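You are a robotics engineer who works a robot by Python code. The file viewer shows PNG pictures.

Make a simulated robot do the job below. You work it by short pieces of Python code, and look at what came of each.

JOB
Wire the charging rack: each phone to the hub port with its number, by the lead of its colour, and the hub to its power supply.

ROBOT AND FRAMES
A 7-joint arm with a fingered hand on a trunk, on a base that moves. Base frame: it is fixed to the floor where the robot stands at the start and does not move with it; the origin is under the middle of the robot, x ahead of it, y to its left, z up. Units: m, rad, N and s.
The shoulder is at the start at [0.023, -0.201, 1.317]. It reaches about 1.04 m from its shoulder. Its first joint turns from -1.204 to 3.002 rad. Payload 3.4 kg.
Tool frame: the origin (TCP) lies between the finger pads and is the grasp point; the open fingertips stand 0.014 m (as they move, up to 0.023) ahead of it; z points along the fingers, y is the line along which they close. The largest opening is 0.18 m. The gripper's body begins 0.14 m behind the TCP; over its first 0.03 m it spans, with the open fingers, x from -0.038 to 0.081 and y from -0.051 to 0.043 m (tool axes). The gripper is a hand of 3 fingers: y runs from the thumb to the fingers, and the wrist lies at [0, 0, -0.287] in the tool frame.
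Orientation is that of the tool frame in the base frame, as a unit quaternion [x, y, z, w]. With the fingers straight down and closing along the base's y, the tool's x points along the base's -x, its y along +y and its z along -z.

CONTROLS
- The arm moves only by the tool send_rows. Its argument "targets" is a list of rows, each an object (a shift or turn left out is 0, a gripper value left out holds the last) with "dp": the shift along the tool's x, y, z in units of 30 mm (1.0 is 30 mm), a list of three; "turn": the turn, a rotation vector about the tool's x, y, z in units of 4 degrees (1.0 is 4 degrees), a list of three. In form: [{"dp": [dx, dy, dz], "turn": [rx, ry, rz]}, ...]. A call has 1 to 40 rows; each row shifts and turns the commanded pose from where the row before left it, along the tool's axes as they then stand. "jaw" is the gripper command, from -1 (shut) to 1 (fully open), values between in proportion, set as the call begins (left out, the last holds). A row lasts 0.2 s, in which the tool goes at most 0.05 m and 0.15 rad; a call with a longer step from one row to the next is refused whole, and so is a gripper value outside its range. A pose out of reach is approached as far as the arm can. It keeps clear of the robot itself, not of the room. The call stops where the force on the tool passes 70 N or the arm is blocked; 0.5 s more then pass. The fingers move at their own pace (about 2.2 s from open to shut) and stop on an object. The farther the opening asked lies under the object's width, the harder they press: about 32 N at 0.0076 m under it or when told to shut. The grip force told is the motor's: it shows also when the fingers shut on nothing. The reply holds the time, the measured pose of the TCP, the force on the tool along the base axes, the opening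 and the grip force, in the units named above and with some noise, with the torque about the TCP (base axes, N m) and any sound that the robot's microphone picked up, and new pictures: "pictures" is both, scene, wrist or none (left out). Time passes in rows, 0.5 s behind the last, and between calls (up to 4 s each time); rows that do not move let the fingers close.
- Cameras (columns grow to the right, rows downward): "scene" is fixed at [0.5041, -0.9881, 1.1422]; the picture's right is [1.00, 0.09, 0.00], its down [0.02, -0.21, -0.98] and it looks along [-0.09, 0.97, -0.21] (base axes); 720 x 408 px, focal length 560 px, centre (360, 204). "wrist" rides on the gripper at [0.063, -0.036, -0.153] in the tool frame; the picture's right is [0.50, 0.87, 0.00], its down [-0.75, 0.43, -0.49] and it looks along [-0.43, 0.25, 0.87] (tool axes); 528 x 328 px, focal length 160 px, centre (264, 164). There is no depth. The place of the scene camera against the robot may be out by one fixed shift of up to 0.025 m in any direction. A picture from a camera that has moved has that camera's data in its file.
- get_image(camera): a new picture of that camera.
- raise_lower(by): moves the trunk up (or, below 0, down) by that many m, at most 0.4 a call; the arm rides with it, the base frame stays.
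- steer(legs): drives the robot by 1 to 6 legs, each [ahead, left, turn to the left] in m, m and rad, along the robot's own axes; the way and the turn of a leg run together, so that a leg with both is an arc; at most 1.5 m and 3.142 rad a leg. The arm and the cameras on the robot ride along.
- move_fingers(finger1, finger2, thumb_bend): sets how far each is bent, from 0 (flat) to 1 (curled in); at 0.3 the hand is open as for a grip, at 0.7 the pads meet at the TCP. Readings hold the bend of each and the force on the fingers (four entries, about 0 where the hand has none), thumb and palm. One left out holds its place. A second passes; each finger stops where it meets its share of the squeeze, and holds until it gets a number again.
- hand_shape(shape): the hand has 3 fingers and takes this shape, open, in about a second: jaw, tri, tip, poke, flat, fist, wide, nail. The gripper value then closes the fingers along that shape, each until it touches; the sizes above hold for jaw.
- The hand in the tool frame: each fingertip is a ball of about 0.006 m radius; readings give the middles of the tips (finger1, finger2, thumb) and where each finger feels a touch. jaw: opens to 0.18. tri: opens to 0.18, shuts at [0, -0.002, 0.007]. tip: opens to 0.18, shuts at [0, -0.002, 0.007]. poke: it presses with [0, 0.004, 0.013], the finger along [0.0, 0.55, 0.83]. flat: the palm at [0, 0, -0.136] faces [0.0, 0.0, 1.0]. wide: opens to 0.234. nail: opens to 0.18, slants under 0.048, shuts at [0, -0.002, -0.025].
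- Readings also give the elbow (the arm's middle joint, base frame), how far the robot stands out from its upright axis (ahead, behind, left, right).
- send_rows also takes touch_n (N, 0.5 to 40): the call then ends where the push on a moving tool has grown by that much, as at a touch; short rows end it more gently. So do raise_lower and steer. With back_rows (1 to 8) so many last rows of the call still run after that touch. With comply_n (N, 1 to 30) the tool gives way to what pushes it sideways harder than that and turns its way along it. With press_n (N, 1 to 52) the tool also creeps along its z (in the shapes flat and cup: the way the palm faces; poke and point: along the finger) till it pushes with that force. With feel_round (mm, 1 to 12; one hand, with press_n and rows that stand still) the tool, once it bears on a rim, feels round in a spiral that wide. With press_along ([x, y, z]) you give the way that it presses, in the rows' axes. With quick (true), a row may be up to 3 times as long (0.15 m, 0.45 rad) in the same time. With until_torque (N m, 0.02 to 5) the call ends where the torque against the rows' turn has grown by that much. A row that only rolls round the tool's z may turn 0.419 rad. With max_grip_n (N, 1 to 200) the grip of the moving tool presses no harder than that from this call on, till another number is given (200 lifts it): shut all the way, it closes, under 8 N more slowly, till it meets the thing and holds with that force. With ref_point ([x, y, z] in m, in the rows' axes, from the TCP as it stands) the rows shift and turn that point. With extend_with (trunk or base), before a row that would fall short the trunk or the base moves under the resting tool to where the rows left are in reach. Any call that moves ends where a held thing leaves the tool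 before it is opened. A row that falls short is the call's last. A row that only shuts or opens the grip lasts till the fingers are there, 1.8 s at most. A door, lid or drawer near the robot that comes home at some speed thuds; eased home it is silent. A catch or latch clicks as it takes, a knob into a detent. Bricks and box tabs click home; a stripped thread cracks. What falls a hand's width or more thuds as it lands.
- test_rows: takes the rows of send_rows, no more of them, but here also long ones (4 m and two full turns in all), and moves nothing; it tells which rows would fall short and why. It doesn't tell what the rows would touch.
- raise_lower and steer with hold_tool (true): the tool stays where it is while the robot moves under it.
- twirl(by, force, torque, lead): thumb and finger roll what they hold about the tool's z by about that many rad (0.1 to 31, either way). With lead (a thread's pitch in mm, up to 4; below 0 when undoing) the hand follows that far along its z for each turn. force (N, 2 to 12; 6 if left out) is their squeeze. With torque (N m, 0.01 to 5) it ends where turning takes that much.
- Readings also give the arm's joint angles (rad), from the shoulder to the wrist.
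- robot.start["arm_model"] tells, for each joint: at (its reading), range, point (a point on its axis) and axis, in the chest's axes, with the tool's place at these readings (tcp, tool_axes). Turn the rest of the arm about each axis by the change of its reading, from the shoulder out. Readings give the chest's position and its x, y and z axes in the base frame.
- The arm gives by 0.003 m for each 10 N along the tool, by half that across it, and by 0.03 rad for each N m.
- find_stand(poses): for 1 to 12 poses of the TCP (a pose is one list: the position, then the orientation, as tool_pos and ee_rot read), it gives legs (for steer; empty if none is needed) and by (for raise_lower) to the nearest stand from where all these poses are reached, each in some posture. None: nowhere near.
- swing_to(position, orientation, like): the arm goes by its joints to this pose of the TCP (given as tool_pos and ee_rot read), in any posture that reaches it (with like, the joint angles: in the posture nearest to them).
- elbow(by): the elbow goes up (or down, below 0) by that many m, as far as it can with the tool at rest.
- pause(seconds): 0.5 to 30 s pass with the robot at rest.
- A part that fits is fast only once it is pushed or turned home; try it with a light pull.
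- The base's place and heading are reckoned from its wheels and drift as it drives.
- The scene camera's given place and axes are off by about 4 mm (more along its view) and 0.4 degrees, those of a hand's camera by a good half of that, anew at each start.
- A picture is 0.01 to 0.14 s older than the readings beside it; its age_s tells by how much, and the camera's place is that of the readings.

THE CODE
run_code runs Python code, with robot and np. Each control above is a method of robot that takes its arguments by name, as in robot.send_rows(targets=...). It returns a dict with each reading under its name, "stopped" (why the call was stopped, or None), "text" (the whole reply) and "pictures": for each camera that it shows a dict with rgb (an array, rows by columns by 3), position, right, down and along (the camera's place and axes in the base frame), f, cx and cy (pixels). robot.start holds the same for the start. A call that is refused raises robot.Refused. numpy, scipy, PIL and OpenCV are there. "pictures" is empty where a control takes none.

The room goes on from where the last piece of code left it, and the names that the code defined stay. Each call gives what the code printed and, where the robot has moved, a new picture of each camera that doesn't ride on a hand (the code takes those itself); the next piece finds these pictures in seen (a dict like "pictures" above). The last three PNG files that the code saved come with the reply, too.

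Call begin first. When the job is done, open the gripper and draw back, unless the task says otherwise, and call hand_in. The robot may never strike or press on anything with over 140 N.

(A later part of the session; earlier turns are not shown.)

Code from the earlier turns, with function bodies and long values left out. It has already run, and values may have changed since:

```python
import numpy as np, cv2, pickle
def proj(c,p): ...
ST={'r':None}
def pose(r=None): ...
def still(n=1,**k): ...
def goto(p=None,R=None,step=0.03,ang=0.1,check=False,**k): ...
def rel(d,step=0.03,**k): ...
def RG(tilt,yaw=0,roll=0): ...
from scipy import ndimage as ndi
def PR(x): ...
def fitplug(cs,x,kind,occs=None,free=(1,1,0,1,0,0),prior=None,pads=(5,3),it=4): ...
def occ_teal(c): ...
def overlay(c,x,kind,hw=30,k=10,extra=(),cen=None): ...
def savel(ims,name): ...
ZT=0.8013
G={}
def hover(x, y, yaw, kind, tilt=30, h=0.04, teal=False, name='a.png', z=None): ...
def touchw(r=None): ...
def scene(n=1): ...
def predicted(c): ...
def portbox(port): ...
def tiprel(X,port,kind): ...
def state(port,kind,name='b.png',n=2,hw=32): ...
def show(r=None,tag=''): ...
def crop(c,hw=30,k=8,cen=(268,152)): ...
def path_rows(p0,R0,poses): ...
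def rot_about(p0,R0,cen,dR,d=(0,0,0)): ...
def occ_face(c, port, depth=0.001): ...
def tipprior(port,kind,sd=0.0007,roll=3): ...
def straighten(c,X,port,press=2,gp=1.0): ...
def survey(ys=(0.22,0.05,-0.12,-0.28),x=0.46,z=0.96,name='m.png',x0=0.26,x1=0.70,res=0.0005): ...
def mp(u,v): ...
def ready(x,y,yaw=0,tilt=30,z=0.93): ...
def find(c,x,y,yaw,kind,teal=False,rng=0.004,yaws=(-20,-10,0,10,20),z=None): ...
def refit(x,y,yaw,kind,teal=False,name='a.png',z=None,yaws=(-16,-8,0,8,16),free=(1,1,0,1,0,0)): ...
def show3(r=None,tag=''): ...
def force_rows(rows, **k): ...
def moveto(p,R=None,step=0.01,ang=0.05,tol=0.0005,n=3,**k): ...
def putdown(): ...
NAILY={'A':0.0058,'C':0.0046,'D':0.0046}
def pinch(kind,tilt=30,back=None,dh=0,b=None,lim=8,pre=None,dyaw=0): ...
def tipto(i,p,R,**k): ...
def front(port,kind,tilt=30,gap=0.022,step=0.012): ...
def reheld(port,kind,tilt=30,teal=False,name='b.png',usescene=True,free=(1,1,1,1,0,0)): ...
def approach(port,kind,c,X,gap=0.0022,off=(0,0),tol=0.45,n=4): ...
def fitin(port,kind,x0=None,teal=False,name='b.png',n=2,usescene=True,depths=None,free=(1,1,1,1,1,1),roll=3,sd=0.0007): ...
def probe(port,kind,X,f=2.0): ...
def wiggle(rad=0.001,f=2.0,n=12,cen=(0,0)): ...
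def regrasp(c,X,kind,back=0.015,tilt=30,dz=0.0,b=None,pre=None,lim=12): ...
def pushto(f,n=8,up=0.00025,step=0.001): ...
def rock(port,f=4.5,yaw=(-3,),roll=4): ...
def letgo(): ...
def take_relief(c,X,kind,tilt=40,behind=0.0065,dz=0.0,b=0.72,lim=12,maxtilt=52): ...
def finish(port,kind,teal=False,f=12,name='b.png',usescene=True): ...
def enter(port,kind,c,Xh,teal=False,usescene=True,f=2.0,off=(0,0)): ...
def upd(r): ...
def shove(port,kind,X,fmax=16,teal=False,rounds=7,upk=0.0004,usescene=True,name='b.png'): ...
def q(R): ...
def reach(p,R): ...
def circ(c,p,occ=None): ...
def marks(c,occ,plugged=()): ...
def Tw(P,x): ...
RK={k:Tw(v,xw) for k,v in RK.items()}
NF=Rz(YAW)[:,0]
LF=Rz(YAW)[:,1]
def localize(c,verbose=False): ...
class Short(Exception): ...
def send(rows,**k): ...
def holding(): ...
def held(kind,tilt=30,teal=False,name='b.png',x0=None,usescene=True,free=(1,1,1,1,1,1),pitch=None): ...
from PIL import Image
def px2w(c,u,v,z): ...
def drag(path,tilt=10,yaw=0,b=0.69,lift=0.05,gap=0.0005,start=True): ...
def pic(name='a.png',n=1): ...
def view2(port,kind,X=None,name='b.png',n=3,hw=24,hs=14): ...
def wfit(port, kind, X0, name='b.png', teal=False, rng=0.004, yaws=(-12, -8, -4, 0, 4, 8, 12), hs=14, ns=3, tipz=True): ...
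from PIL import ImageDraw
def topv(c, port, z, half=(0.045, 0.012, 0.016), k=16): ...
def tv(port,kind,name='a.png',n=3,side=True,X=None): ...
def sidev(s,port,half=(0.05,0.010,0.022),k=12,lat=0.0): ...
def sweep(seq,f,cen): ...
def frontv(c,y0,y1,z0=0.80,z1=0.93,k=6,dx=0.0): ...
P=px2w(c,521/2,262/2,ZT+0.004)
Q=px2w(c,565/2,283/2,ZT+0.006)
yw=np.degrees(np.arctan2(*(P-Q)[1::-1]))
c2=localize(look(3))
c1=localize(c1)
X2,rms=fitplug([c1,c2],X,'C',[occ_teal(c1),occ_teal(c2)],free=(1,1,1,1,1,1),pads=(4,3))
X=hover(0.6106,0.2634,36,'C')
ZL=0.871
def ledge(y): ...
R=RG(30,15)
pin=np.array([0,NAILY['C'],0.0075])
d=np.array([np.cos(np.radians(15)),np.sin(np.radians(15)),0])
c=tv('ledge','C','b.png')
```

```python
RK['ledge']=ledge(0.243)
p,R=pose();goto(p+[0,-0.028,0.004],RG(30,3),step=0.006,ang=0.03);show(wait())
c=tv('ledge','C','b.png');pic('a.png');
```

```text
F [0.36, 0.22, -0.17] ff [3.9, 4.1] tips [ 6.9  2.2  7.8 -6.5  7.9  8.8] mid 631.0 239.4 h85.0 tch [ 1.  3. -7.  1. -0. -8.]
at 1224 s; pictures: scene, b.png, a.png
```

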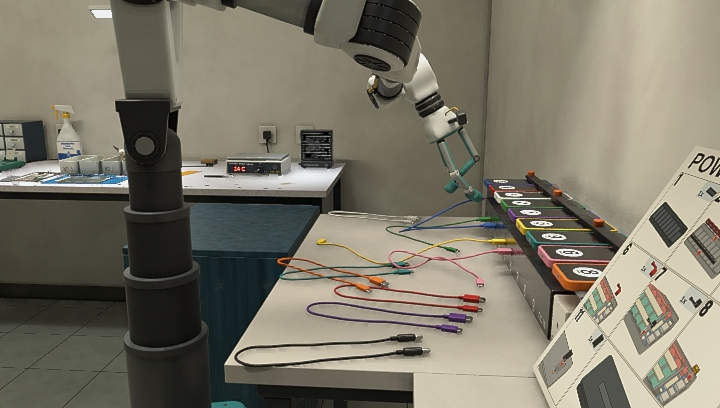

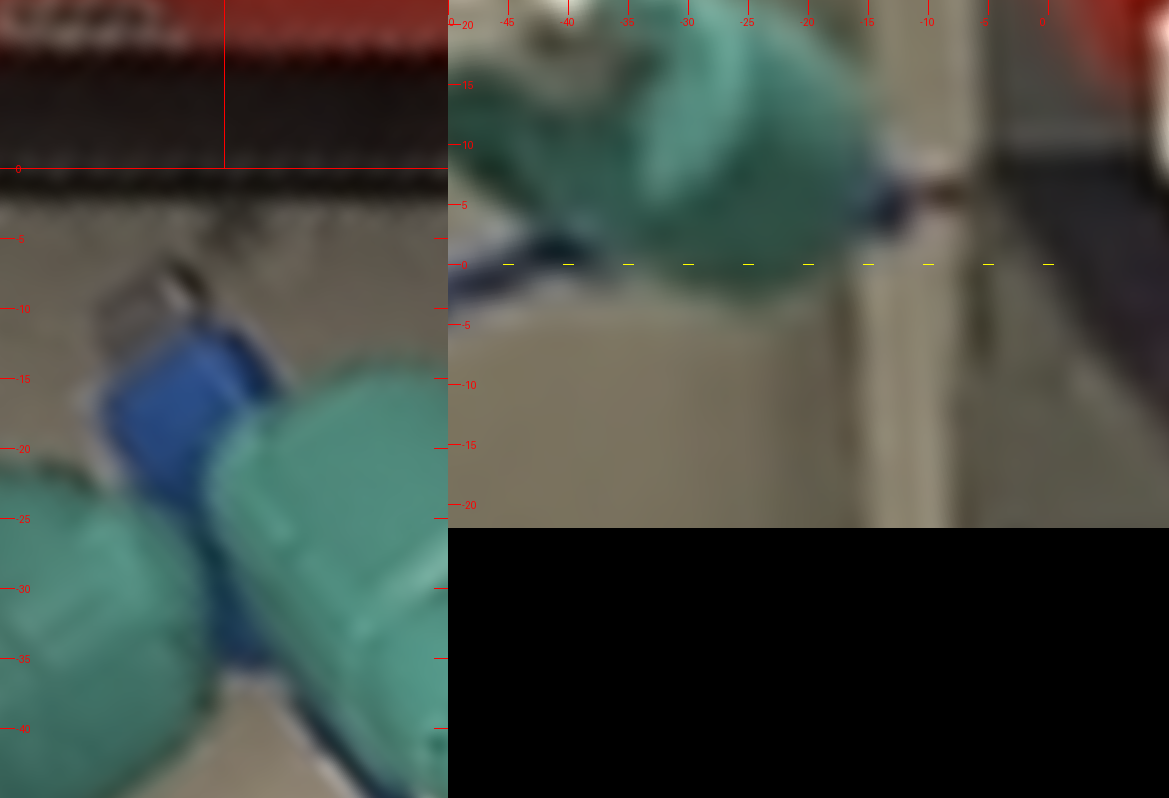

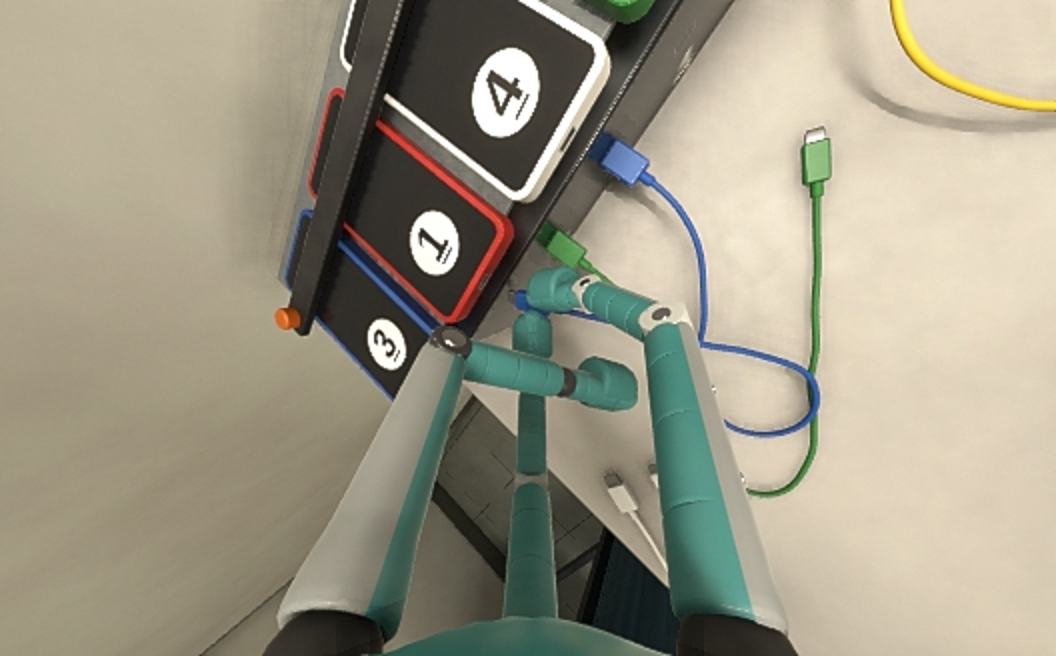

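```python
p,R=pose();goto(p+[0,0.004,0],RG(30,-6),step=0.006,ang=0.03)
rel(NF*0.021,step=0.002,touch_n=1.5);show(wait(),'in')
c=tv('ledge','C','a.png')
fing(0.64);c=tv('ledge','C','b.png')
```

```text
in F [-0.19, -0.05, -0.19] ff [3.9, 4.1] tips [ 6.9  2.2  7.8 -6.5  7.9  8.8] mid 652.5 242.8 h84.9 tch [ 2.  1. -7.  2. -1. -7.]
at 1230 s; pictures: scene, a.png, b.png
```

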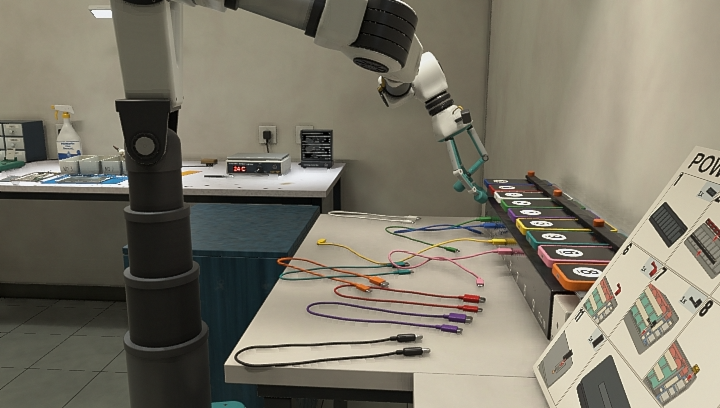

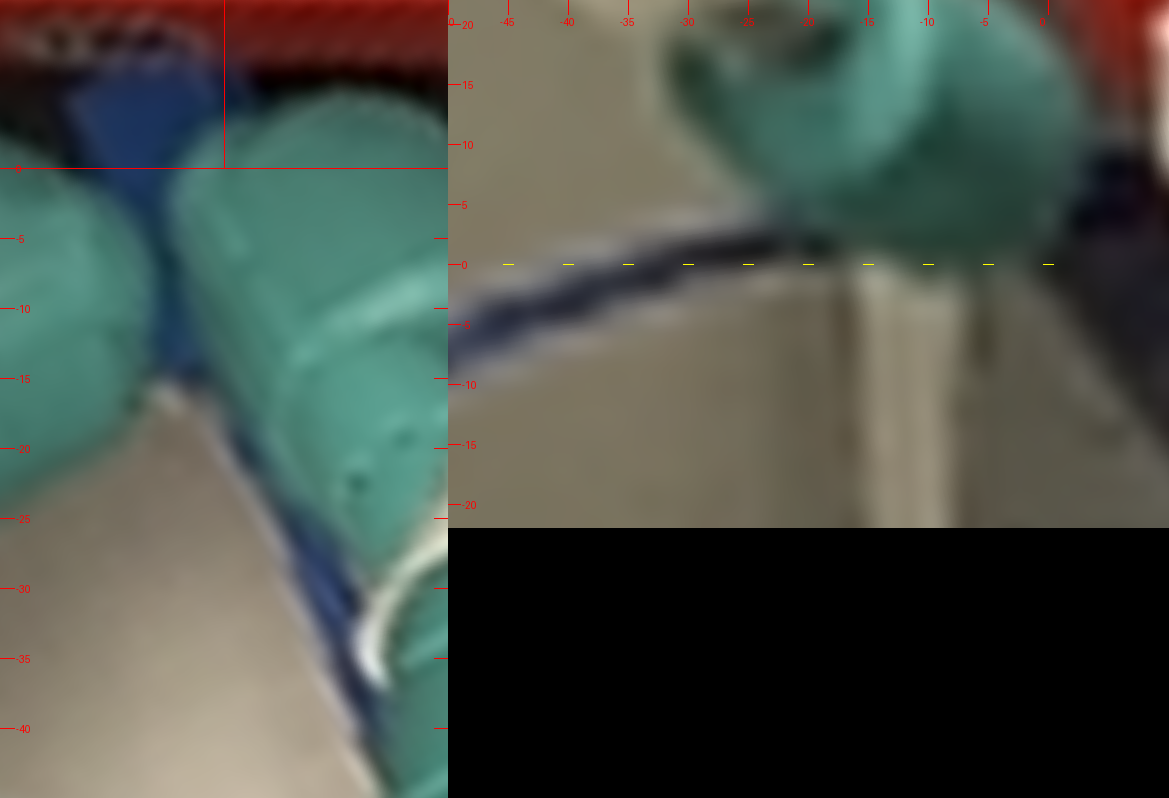

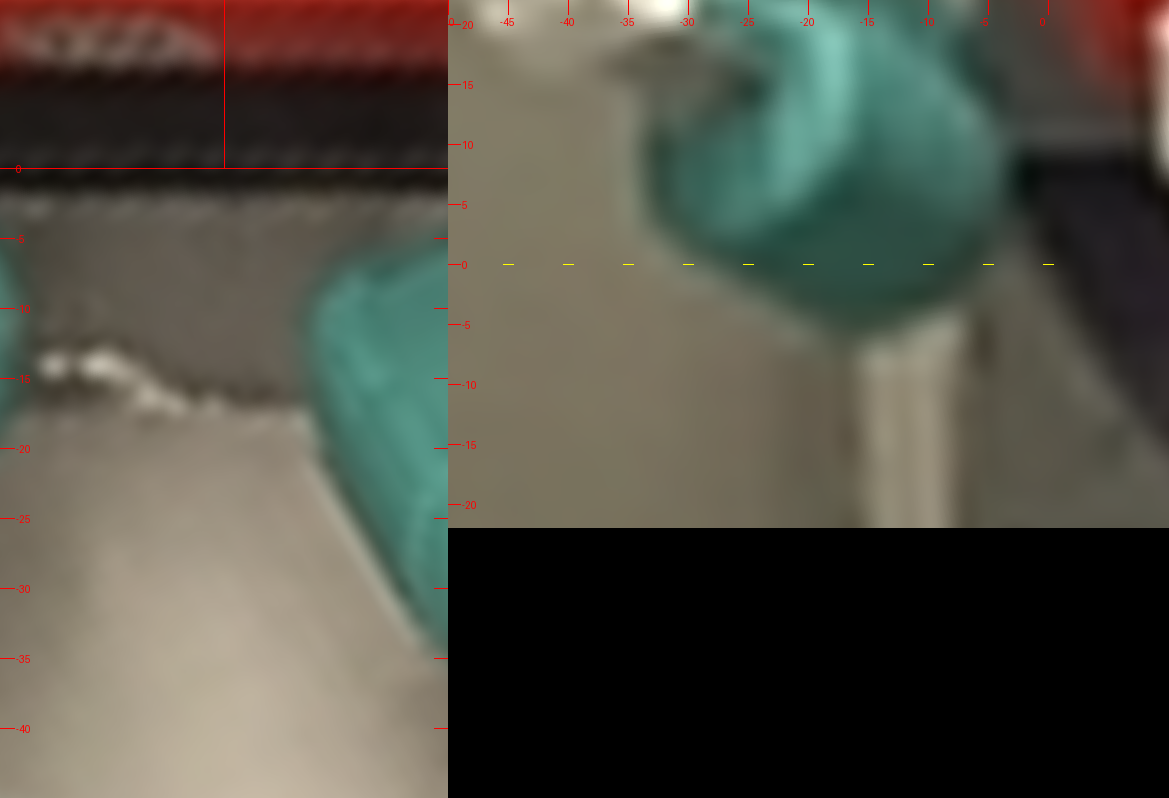

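```python
rel([-0.03,0,0.005],step=0.01);fing(0.6);goto(np.array([0.59,0.23,0.88]),RG(30,0),step=0.02);still(1)
c=pic('a.png',2)
```

```text
at 1233 s; pictures: scene, a.png
```

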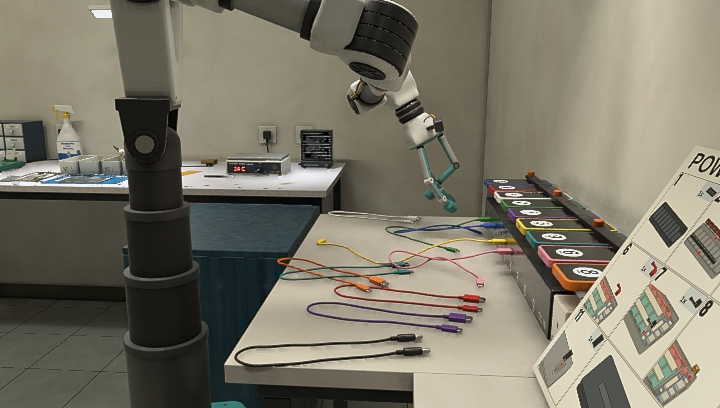

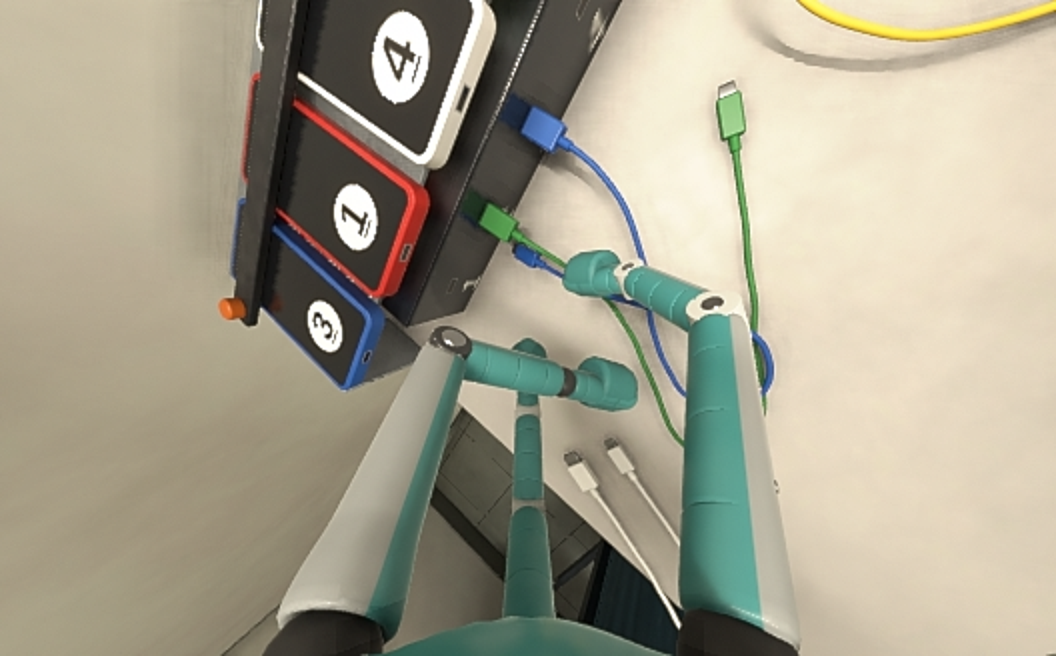

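```python
rel([-0.05,0,0.04],step=0.02)
survey(ys=(0.22,),res=0.0004)
```

```text
at 1243 s; pictures: scene, m.png
```

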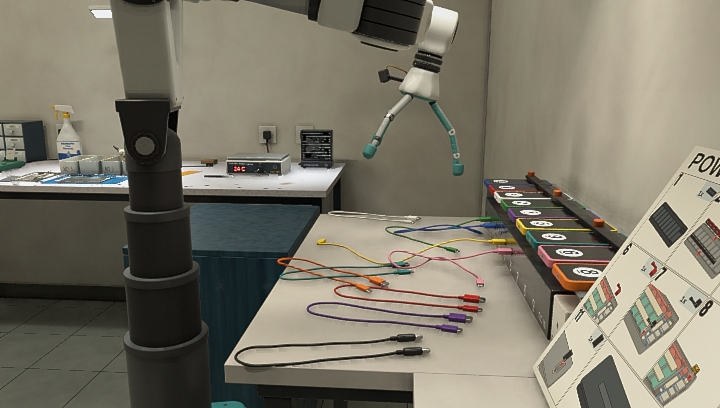

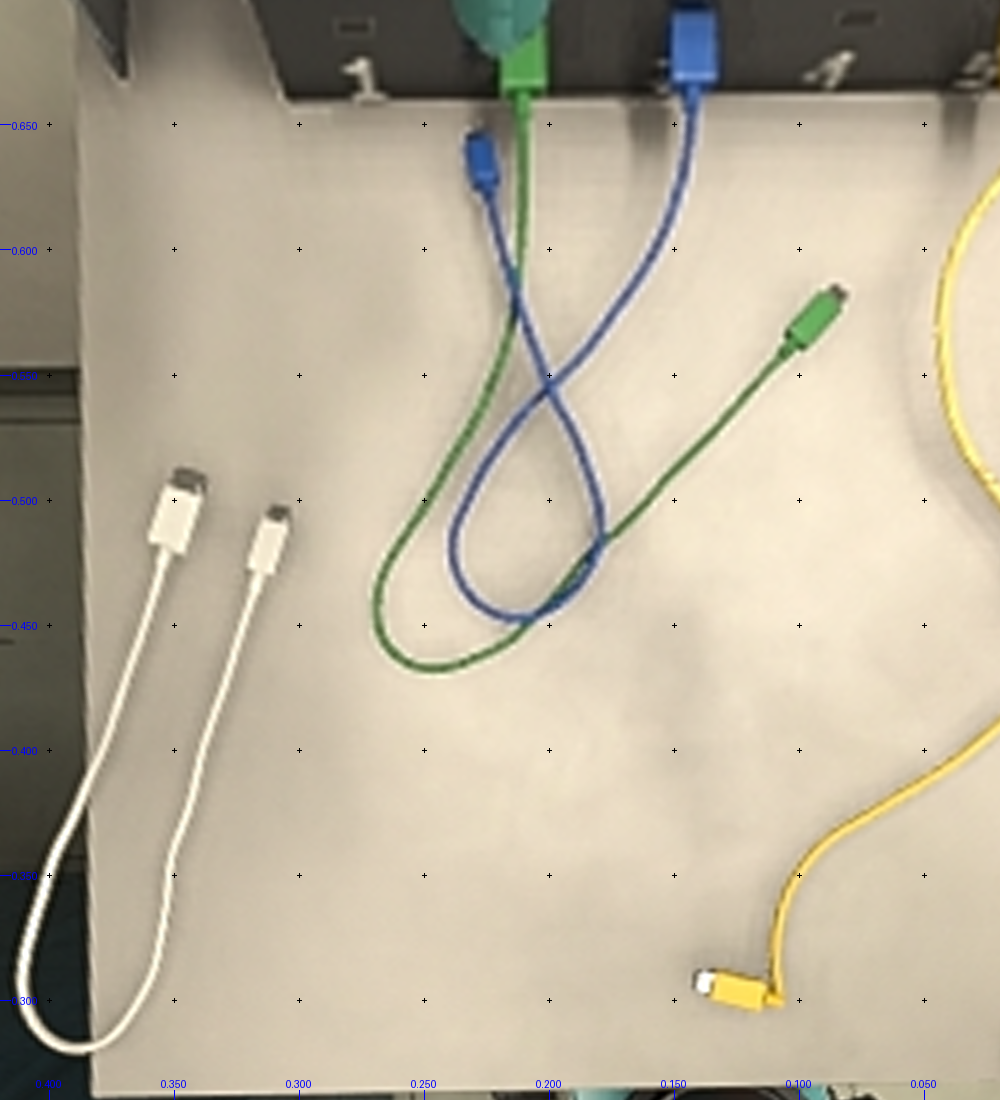

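```python
def drag(path,tilt=10,yaw=0,b=0.68,lift=0.05,gap=0.0008,start=True):
    R=RG(tilt,yaw);pin=R@np.array([0,0.003,0.007])
    if start: ready(path[0][0],path[0][1],yaw,tilt,z=0.9)
    fing(b)
    goto(np.r_[path[0],ZT+0.024]-pin,R,step=0.015);still(1)
    rel([0,0,-0.02],step=0.002,touch_n=1.5);show(wait(),'table')
    z=pose()[0][2]+gap
    for q in path[1:]:
        p1=np.r_[q,0]-pin;p1[2]=z
        for i in range(3):
            goto(p1,R,step=0.008)
            if np.linalg.norm(pose()[0]-p1)<0.003: break
        show(wait(),'drag')
        if abs(ST['r']['mean force'][2])>5: print('pressing');break
    rel([0,0,lift],step=0.015)
drag([(0.482,0.208),(0.455,0.222),(0.42,0.24)],lift=0.06)
fing(0.6)
goto(np.array([0.55,0.22,0.87]),RG(30,5),step=0.02,ang=0.08);still(1)
c=pic()
```

```text
table F [0.09, 0.21, 0.66] ff [0.1, 0.0] tips [ 9.3  5.4  6.7 -8.8  4.6  6.7] mid 483.0 206.5 h7.7 tch [nan nan nan nan nan nan]  
drag F [0.41, 0.06, 0.45] ff [0.0, 0.0] tips [ 9.3  5.4  6.7 -9.4  4.4  7. ] mid 453.3 221.9 h7.6 tch [nan nan nan nan nan nan]  
drag F [1.33, -0.49, 0.42] ff [0.0, 0.1] tips [10.7  4.   6.8 -9.4  4.2  6.7] mid 416.8 238.7 h9.6 tch [nan nan nan nan nan nan]
at 1269 s; pictures: scene, a.png
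```

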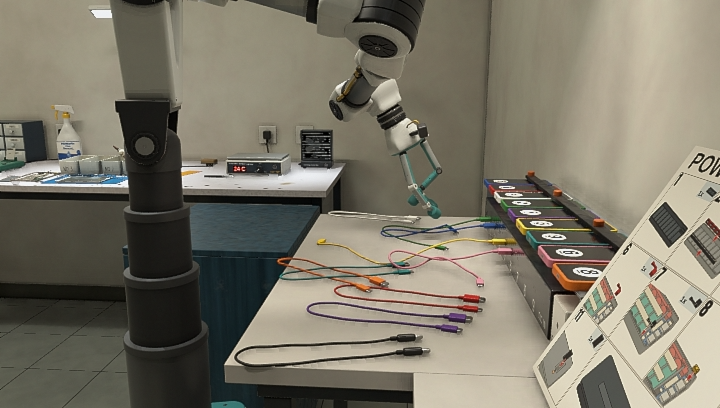

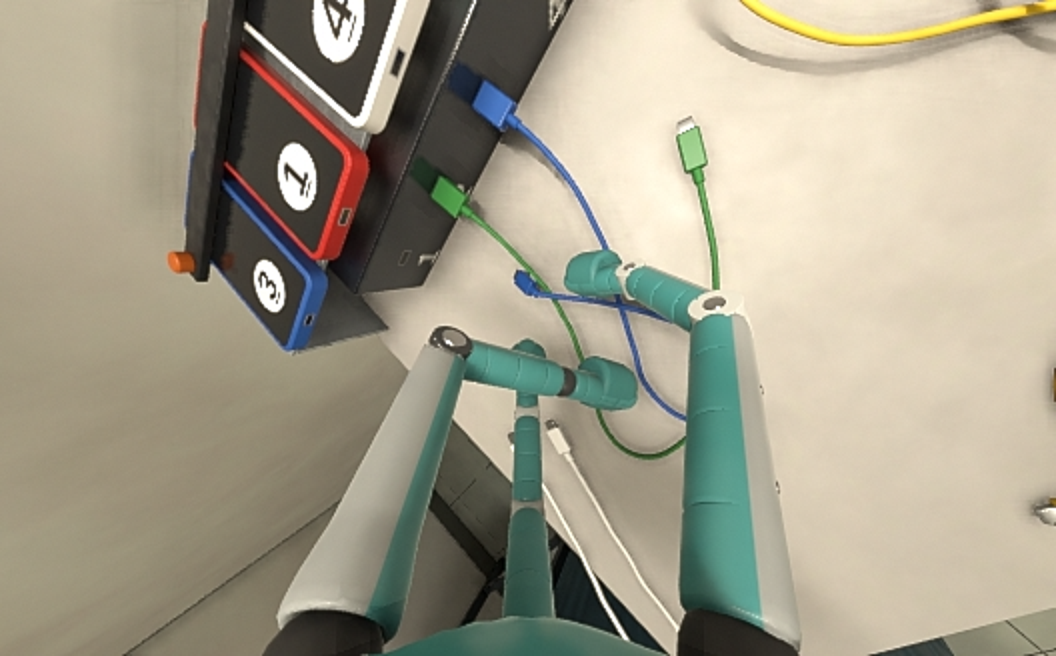

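```python
P=px2w(c,526/2,283/2,ZT+0.006);print(P)
def views(P,yaws,tilt=30,h=0.055):
    cs=[]
    for yw in yaws:
        R=RG(tilt,yw)
        # put P on the ray that runs just ahead of the open fingertips
        cam=np.array([0.063,-0.036,-0.153]);d=R@(np.array([0,-0.006,0.012])-cam);d/=np.linalg.norm(d)
        p=P-d*(h/abs(d[2]))-R@np.array([0,-0.006,0.012])
        goto(p,R,step=0.015,ang=0.08);still(1);cs.append(localize(look(3)))
    return cs
def showv(cs,P,name='a.png',hw=26,k=10,X=None,kind='C'):
    ims=[]
    for c in cs:
        u,v=proj(c,np.array([P]))[0]
        if X is not None: ims.append(overlay(c,X,kind,hw=hw,k=k))
        else: ims.append(crop(c,hw,k,(int(u),int(v))));print('crop origin',int(u)-hw,int(v)-hw)
    savel(ims,name)
cs=views(P,(-45,5,50),h=0.05)
showv(cs,P)
```

```text
[0.5806 0.2333 0.8073]
crop origin 233 121
crop origin 233 121
crop origin 233 121
at 1278 s; pictures: scene, a.png
```

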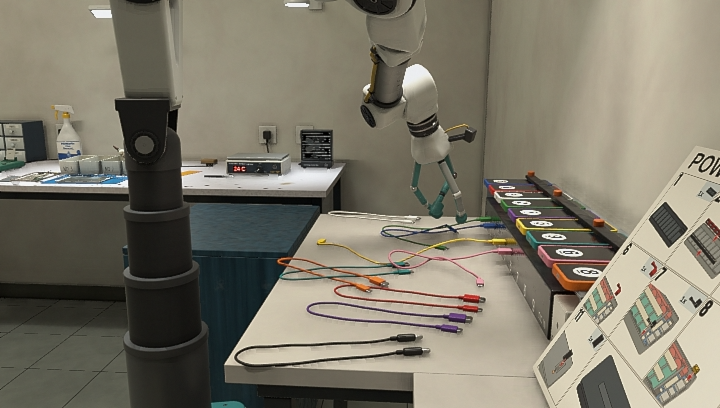

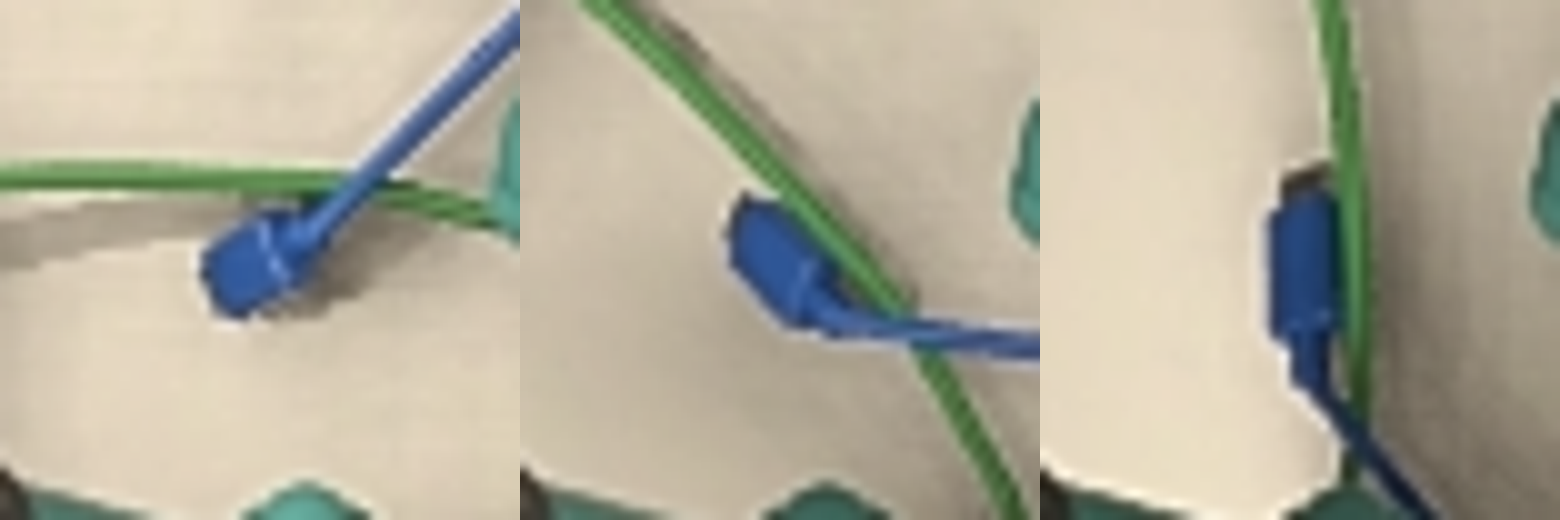

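```python
def triN(cs,uvs):
    A=np.zeros((3,3));b=np.zeros(3)
    for c,(u,v) in zip(cs,uvs):
        d=np.array(c['along'])+np.array(c['right'])*(u-c['cx'])/c['f']+np.array(c['down'])*(v-c['cy'])/c['f'];d/=np.linalg.norm(d)
        M=np.eye(3)-np.outer(d,d);A+=M;b+=M@np.array(c['position'])
    P=np.linalg.solve(A,b);return P,[ (proj(c,np.array([P]))[0]-uv).round(1).tolist() for c,uv in zip(cs,uvs)]
o=np.array([233,121])-0.5
f_=lambda L:[o+np.array(q)/10 for q in L]
Pr,e1=triN(cs,f_([(288,250),(292,295),(265,330)]));Pf,e2=triN(cs,f_([(235,290),(235,222),(265,205)]));print(Pr,e1,Pf,e2,np.linalg.norm(Pr-Pf))
d=(Pf-Pr)/np.linalg.norm(Pf-Pr);yw=np.degrees(np.arctan2(d[1],d[0]));pt=-np.degrees(np.arcsin(d[2]));print(yw,pt)
def greenocc(c):
    im=c['rgb'].astype(float);return ndi.binary_dilation((im[...,1]>im[...,2]*1.25)&(im[...,1]>im[...,0]*1.15),iterations=1)
res=[]
for r0 in (-60,-30,0,30,60,90):
    x0=np.r_[Pr+d*0.0202,yw,pt,r0]
    X,rms=fitplug(cs,x0,'C',[occ_teal(c)|greenocc(c) for c in cs],free=(1,1,1,1,1,1),pads=(4,3));res.append((rms,X));print(r0,X,rms)
X=min(res,key=lambda t:t[0])[1];showv(cs,P,X=X)
```

```text
[0.5725 0.2304 0.8159] [[-0.2, 0.2], [-0.1, 0.1], [0.4, 0.1]] [0.5902 0.235  0.8021] [[-0.3, -0.1], [-0.1, 0.8], [0.6, -0.2]] 0.022936513178020895
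14.727911304234917 37.11503424461628
-60 [  0.587    0.2348   0.8043  21.0139  49.2894 -69.7559] 0.6735788292155861
-30 [ 0.5888  0.2341  0.8049 15.1807 34.3951  1.4564] 0.4678499223160016
0 [ 0.5887  0.2339  0.8051 14.3924 33.5686  2.52  ] 0.4926912901318694
30 [ 0.5888  0.2338  0.8056 13.4242 31.3278  1.6213] 0.47201241593620996
60 [ 0.5886  0.2334  0.8049 10.5857 29.9226 39.9048] 0.5304698346988881
90 [ 0.5872  0.2343  0.8053 15.2731 38.3249 91.524 ] 0.6860670248770685
at 1278 s; pictures: a.png
```

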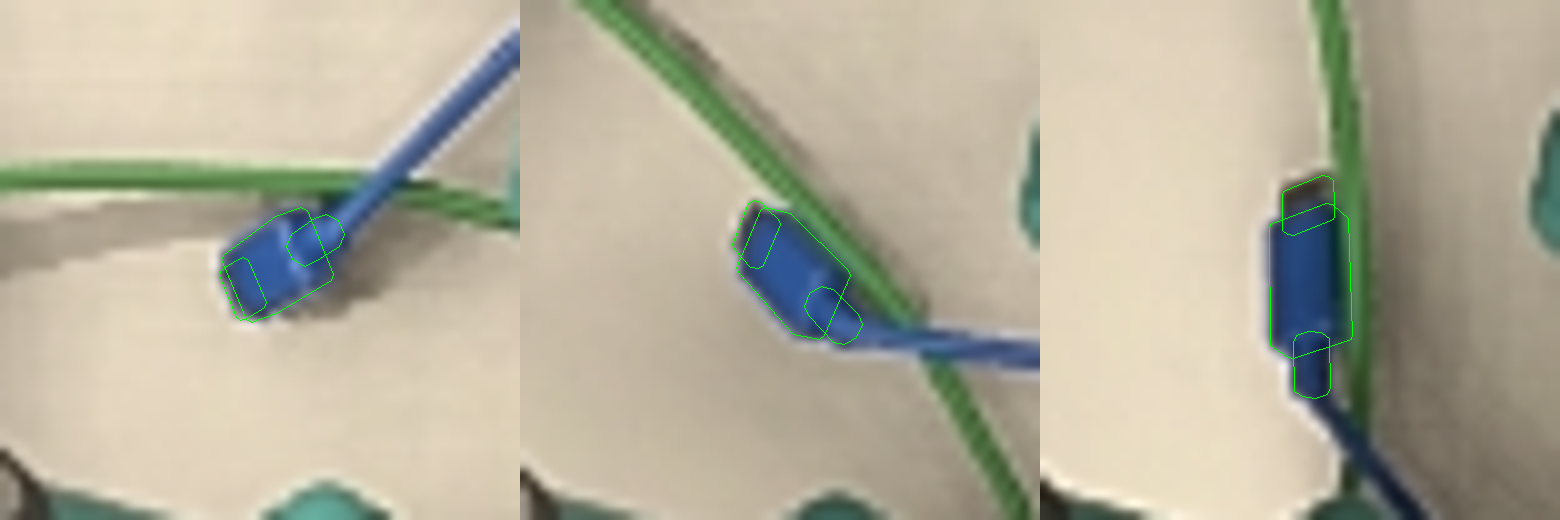

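```python
P=np.array([0.505,0.195,0.81])
cs=views(P,(50,5,-45),h=0.06)
def topmap(c,cen,z,half=0.07,res=0.00035):
    a=np.arange(cen[0]+half,cen[0]-half,-res);b=np.arange(cen[1]+half,cen[1]-half,-res);A,B=np.meshgrid(a,b,indexing='ij')
    Pp=np.stack([A,B,np.full_like(A,z)],-1);uv=proj(c,Pp.reshape(-1,3)).reshape(A.shape+(2,)).astype(np.float32)
    im=Image.fromarray(np.clip(cv2.remap(c['rgb'].astype(np.float32),uv[...,0],uv[...,1],cv2.INTER_CUBIC),0,255).astype(np.uint8));d=ImageDraw.Draw(im)
    for x in np.arange(np.ceil((cen[0]-half)/0.02)*0.02,cen[0]+half,0.02):
        for y in np.arange(np.ceil((cen[1]-half)/0.02)*0.02,cen[1]+half,0.02):
            u,v=(cen[1]+half-y)/res,(cen[0]+half-x)/res;d.line([(u-2,v),(u+2,v)],fill=0);d.line([(u,v-2),(u,v+2)],fill=0)
            d.text((u-12,im.size[1]-12),'%.2f'%y,fill=(0,0,255))
        d.text((0,v-5),'%.2f'%x,fill=(0,0,255))
    return im
def row(ims,name):
    W=Image.new('RGB',(sum(i.size[0] for i in ims),max(i.size[1] for i in ims)));x=0
    for i in ims: W.paste(i,(x,0));x+=i.size[0]
    W.save(name)
row([topmap(c,P,0.812) for c in cs],'a.png')
```

```text
at 1286 s; pictures: scene, a.png
```

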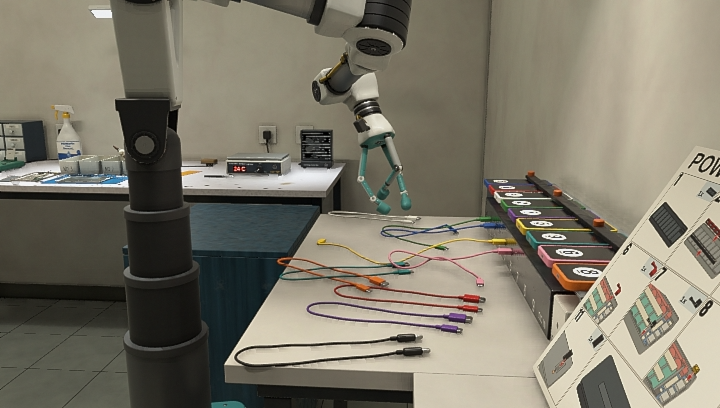

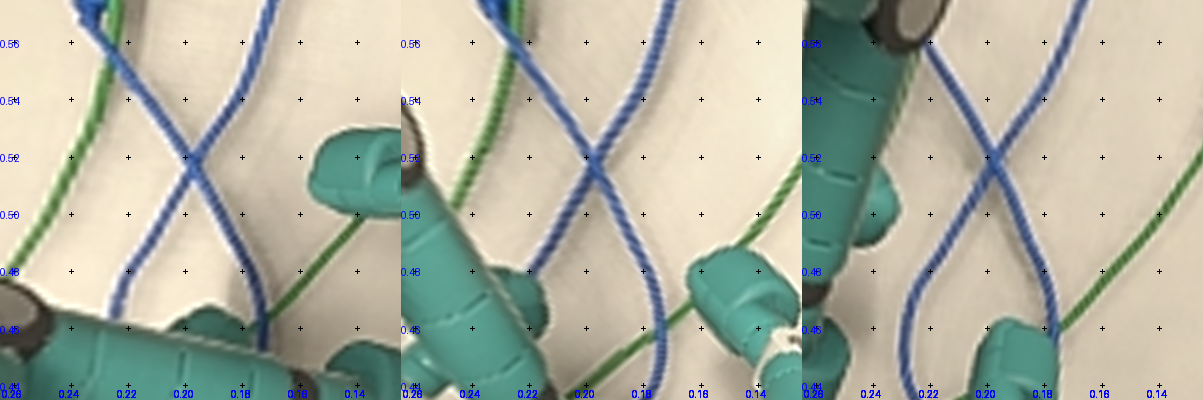

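```python
HUE={'blue':lambda im:im[...,2]-im[...,0],'green':lambda im:im[...,1]-(im[...,0]+im[...,2])/2,'yellow':lambda im:(im[...,0]+im[...,1])/2-im[...,2],
     'pink':lambda im:im[...,0]+0.5*im[...,2]-1.5*im[...,1],'red':lambda im:im[...,0]-im[...,1],'orange':lambda im:im[...,0]-im[...,2],'purple':lambda im:im[...,2]-im[...,1],
     'teal':lambda im:im[...,1]-im[...,0],'white':lambda im:im[...,2],'black':lambda im:-im.mean(-1)}
def cordat(cs,P,yaw,col,lat=0.010,zr=(0.803,0.835)):
    d=np.array([np.cos(np.radians(yaw)),np.sin(np.radians(yaw)),0]);l=np.array([-d[1],d[0],0])
    a=np.arange(-lat,lat,0.0003);z=np.arange(zr[0],zr[1],0.0004);A,Z=np.meshgrid(a,z,indexing='ij');S=0
    for c in cs:
        im=HUE[col](c['rgb'].astype(np.float32)).astype(np.float32)
        for t in (-0.002,0,0.002):
            Q=np.r_[P[:2],0]+A[...,None]*l+t*d;Q[...,2]=Z;uv=proj(c,Q.reshape(-1,3)).reshape(A.shape+(2,)).astype(np.float32)
            S=S+cv2.remap(im,uv[...,0],uv[...,1],cv2.INTER_LINEAR)
    S=ndi.gaussian_filter(S,1.5);i,j=np.unravel_index(S.argmax(),S.shape);Q=np.r_[P[:2],0]+a[i]*l;Q[2]=z[j];return Q
def cordpinch(Q,yaw,tilt=20,pre=0.665,b=0.73,lim=10):
    R=RG(tilt,yaw);pin=np.array([0,0.003,0.0072]);p1=Q-R@pin
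    goto(p1+[0,0,0.025],R,step=0.015,ang=0.07,max_grip_n=lim);fing(pre)
    moveto(p1,R,step=0.004,tol=0.0007,n=2,touch_n=3);fing(b);show(wait(),'cord')
Q=cordat(cs,[0.487,0.18],25,'blue');print(Q)
cordpinch(Q,25);holding()
rel([0,0,0.025],step=0.006);c=pic()
```

```text
[0.4858 0.1826 0.8082]
cord F [0.21, -0.39, 0.08] ff [0.1, 0.1] tips [ 7.5  2.   6.7 -5.4  0.6  5.8] mid 486.6 182.6 h9.2 tch [nan nan nan nan nan nan]  
Traceback (most recent call last):
  File "code144", line 18, in <module>
    cordpinch(Q,25);holding()
                    ~~~~~~~^^
  File "code90", line 4, in holding
    if not ok: raise Exception('not holding')
               ^^^^^^^^^^^^^^^^^^^^^^^^^^^^^^
Exception: not holding
at 1297 s; pictures: scene
```

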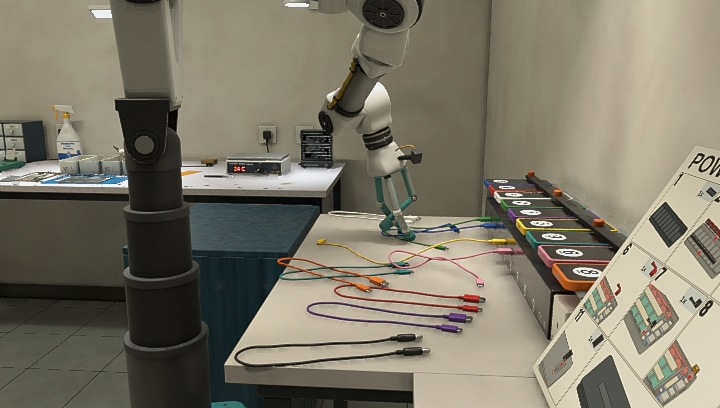

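```python
print(ST['r']['bend'])
rel([0,0,-0.004],step=0.001,touch_n=1.2);show(wait())
rel([0,0,0.0005]);rel([0.0,0.02,0],step=0.006);rel([0.005,0.025,0],step=0.006);show(wait())
c=pic('a.png')
fing(0.66);rel([0,0,0.04],step=0.01);fing(0.6)
goto(np.array([0.56,0.24,0.87]),RG(30,15),step=0.02,ang=0.08);still(1);c=pic('b.png')
```

```text
[0.7, 0.71, 1.0]
 F [0.33, 0.0, 0.14] ff [0.1, 0.1] tips [ 8.   0.2  4.5 -5.1 -0.5  4.3] mid 486.4 180.9 h8.6 tch [nan nan nan nan nan nan]  
 F [-0.12, -0.01, 0.2] ff [0.1, 0.1] tips [ 8.2 -0.5  4.4 -5.6 -1.4  4. ] mid 491.3 227.0 h9.0 tch [nan nan nan nan nan nan]  
!! stopped in row 3: the held thing left the tool; the commanded pose is now the measured one
at 1308 s; pictures: scene, a.png, b.png
```

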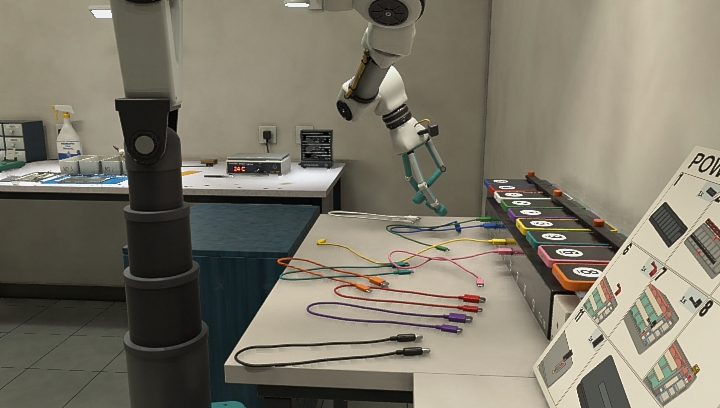

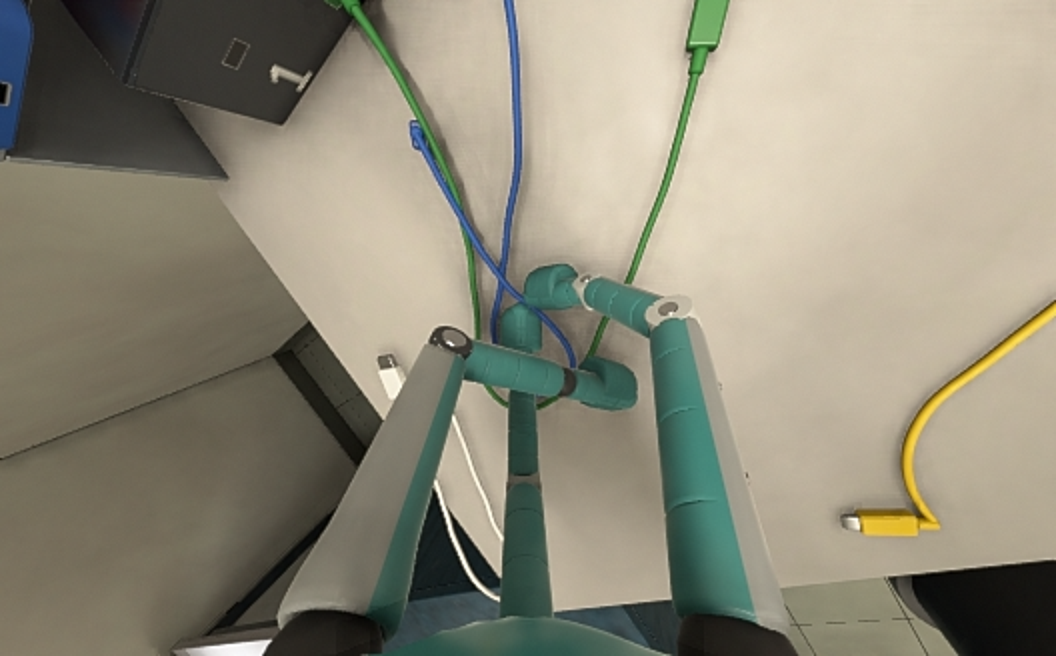

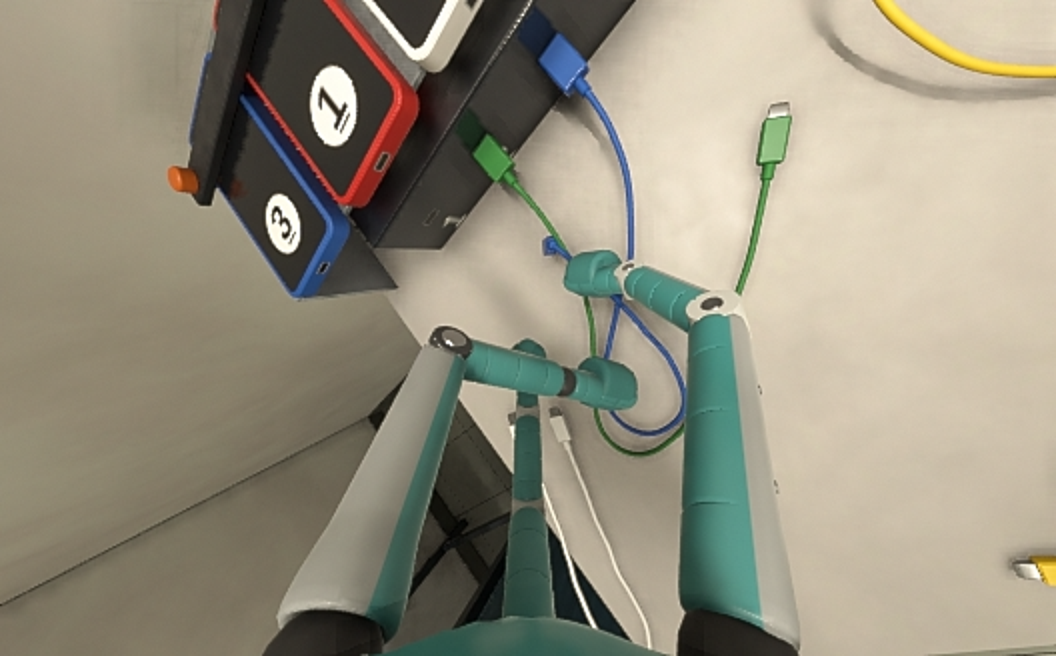

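```python
P=px2w(c,549/2,246/2,ZT+0.014);print(P)
cs=views(P,(60,10,-45),h=0.05)
showv(cs,P);s=scene(3)
u,v=proj(s,np.array([P]))[0];savel([crop(s,25,16,(int(u),int(v)))],'b.png')
```

```text
[0.5911 0.2258 0.8153]
crop origin 232 122
crop origin 233 121
crop origin 231 120
at 1317 s; pictures: scene, a.png, b.png
```

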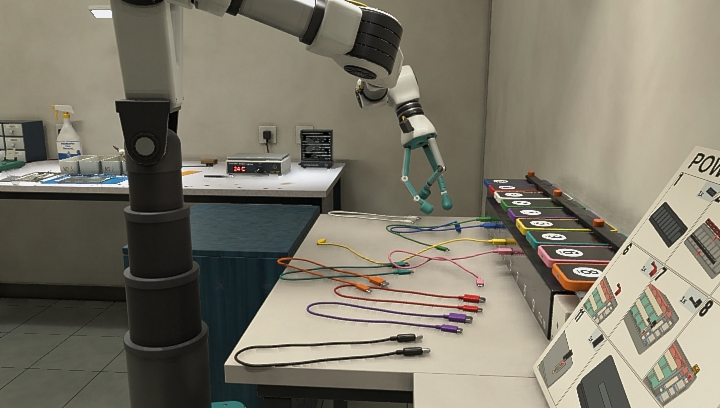

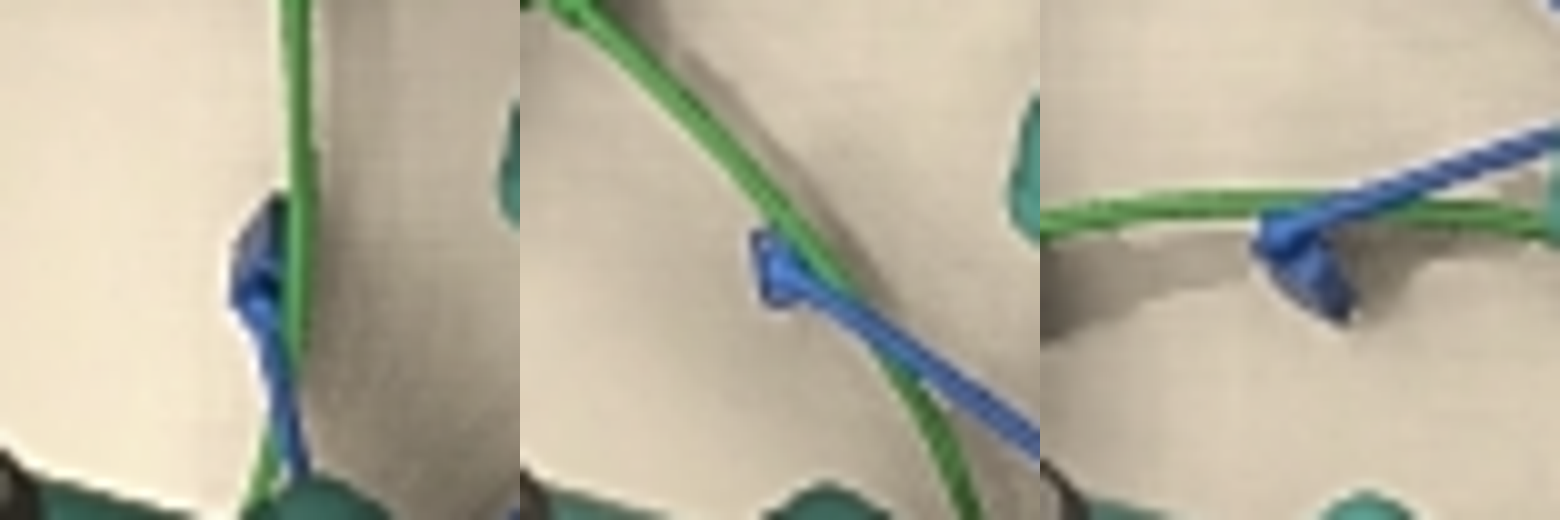

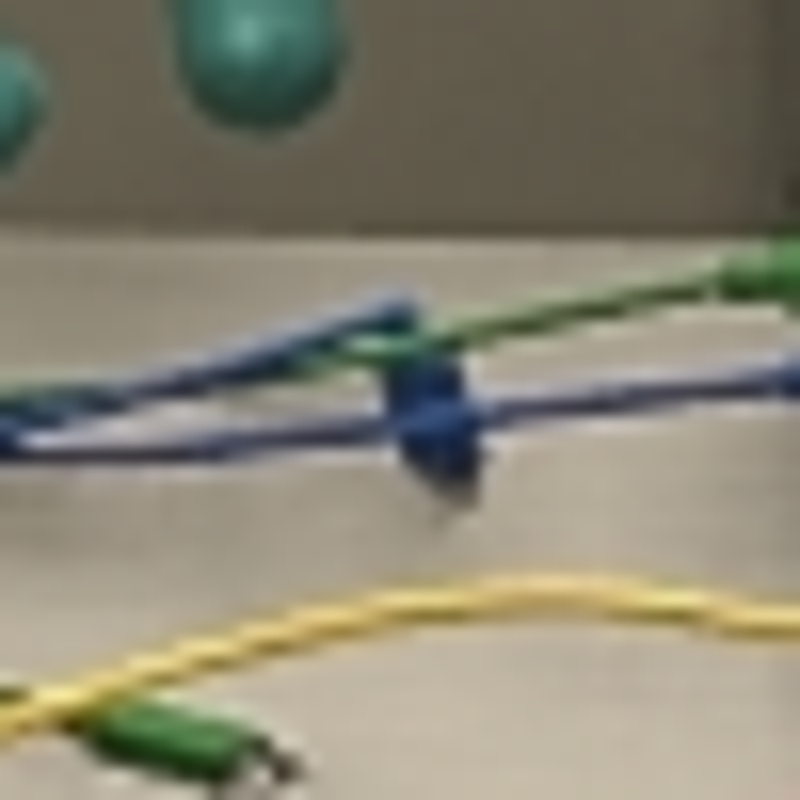

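```python
org=[np.array(o)-0.5 for o in ((232,122),(233,121),(231,120))]
Pk,e1=triN(cs,[o+np.array(q)/10 for o,q in zip(org,[(262,305),(265,275),(235,232)])]);print(Pk,e1)
Pn,e2=triN([cs[0],cs[2]],[org[0]+np.array((272,200))/10,org[2]+np.array((298,315))/10]);print(Pn,e2)
d=(Pn-Pk)/np.linalg.norm(Pn-Pk);print(d,np.linalg.norm(Pn-Pk))
yw=np.degrees(np.arctan2(d[1],d[0]));pt=-np.degrees(np.arcsin(d[2]));res=[]
for r0 in (-75,-50,-25,0,25,50,75):
    x0=np.r_[Pk+d*0.027,yw,pt,r0]
    X,rms=fitplug(cs+[s],x0,'C',[occ_teal(c)|greenocc(c) for c in cs+[s]],free=(1,1,1,1,1,1),pads=(4,3));res.append((rms,X));print(r0,X,rms,PR(X)[:,1])
X=min(res,key=lambda t:t[0])[1];showv(cs+[s],P,X=X,hw=19)
for x in (0.56,0.575,0.59,0.605): print('green',cordat(cs,[x,0.22],-5,'green',zr=(0.81,0.845)))
for x,y in ((0.575,0.223),(0.56,0.215),(0.545,0.208)): print('blue',cordat(cs,[x,y],25,'blue',zr=(0.812,0.845)))
```

```text
[0.5875 0.2193 0.8304] [[-0.0, 0.4], [-0.4, -0.7], [0.4, 0.2]]
[0.5981 0.2344 0.7979] [[0.4, 0.3], [-0.2, 0.4]]
[ 0.2847  0.4039 -0.8694] 0.03742434528918194
-75 [  0.5947   0.2293   0.8068  54.4211  60.287  -72.996 ] 0.7404680217188397 [-0.7211 -0.5054 -0.474 ]
-50 [  0.5944   0.2288   0.8067  44.6499  62.122  -54.926 ] 0.7510319530786334 [-0.9185 -0.0996 -0.3827]
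-25 [ 0.595   0.2298  0.808  54.6673 59.1944  1.8393] 0.5493699434735111 [-0.7994  0.6005  0.0164]
0 [ 0.5952  0.2302  0.8072 55.2809 59.5749  1.8028] 0.5520229979403423 [-0.8061  0.5916  0.0159]
25 [ 0.5951  0.2298  0.8076 54.6217 59.7791  3.2213] 0.5645979257559909 [-0.7859  0.6176  0.0283]
50 [ 0.5953  0.2281  0.8059 50.8355 67.1231 18.64  ] 0.6072162243913318 [-0.5487  0.8267  0.1243]
75 [ 0.5959  0.2298  0.8063 44.6701 60.3156 74.901 ] 0.676420703173658 [0.4134 0.7749 0.4781]
green [0.5602 0.2223 0.8208]
green [0.575  0.2202 0.81  ]
green [0.5895 0.2142 0.83  ]
green [0.6043 0.2124 0.834 ]
blue [0.5777 0.2172 0.8284]
blue [0.56   0.2149 0.8232]
blue [0.5426 0.2131 0.818 ]
at 1317 s; pictures: a.png
```

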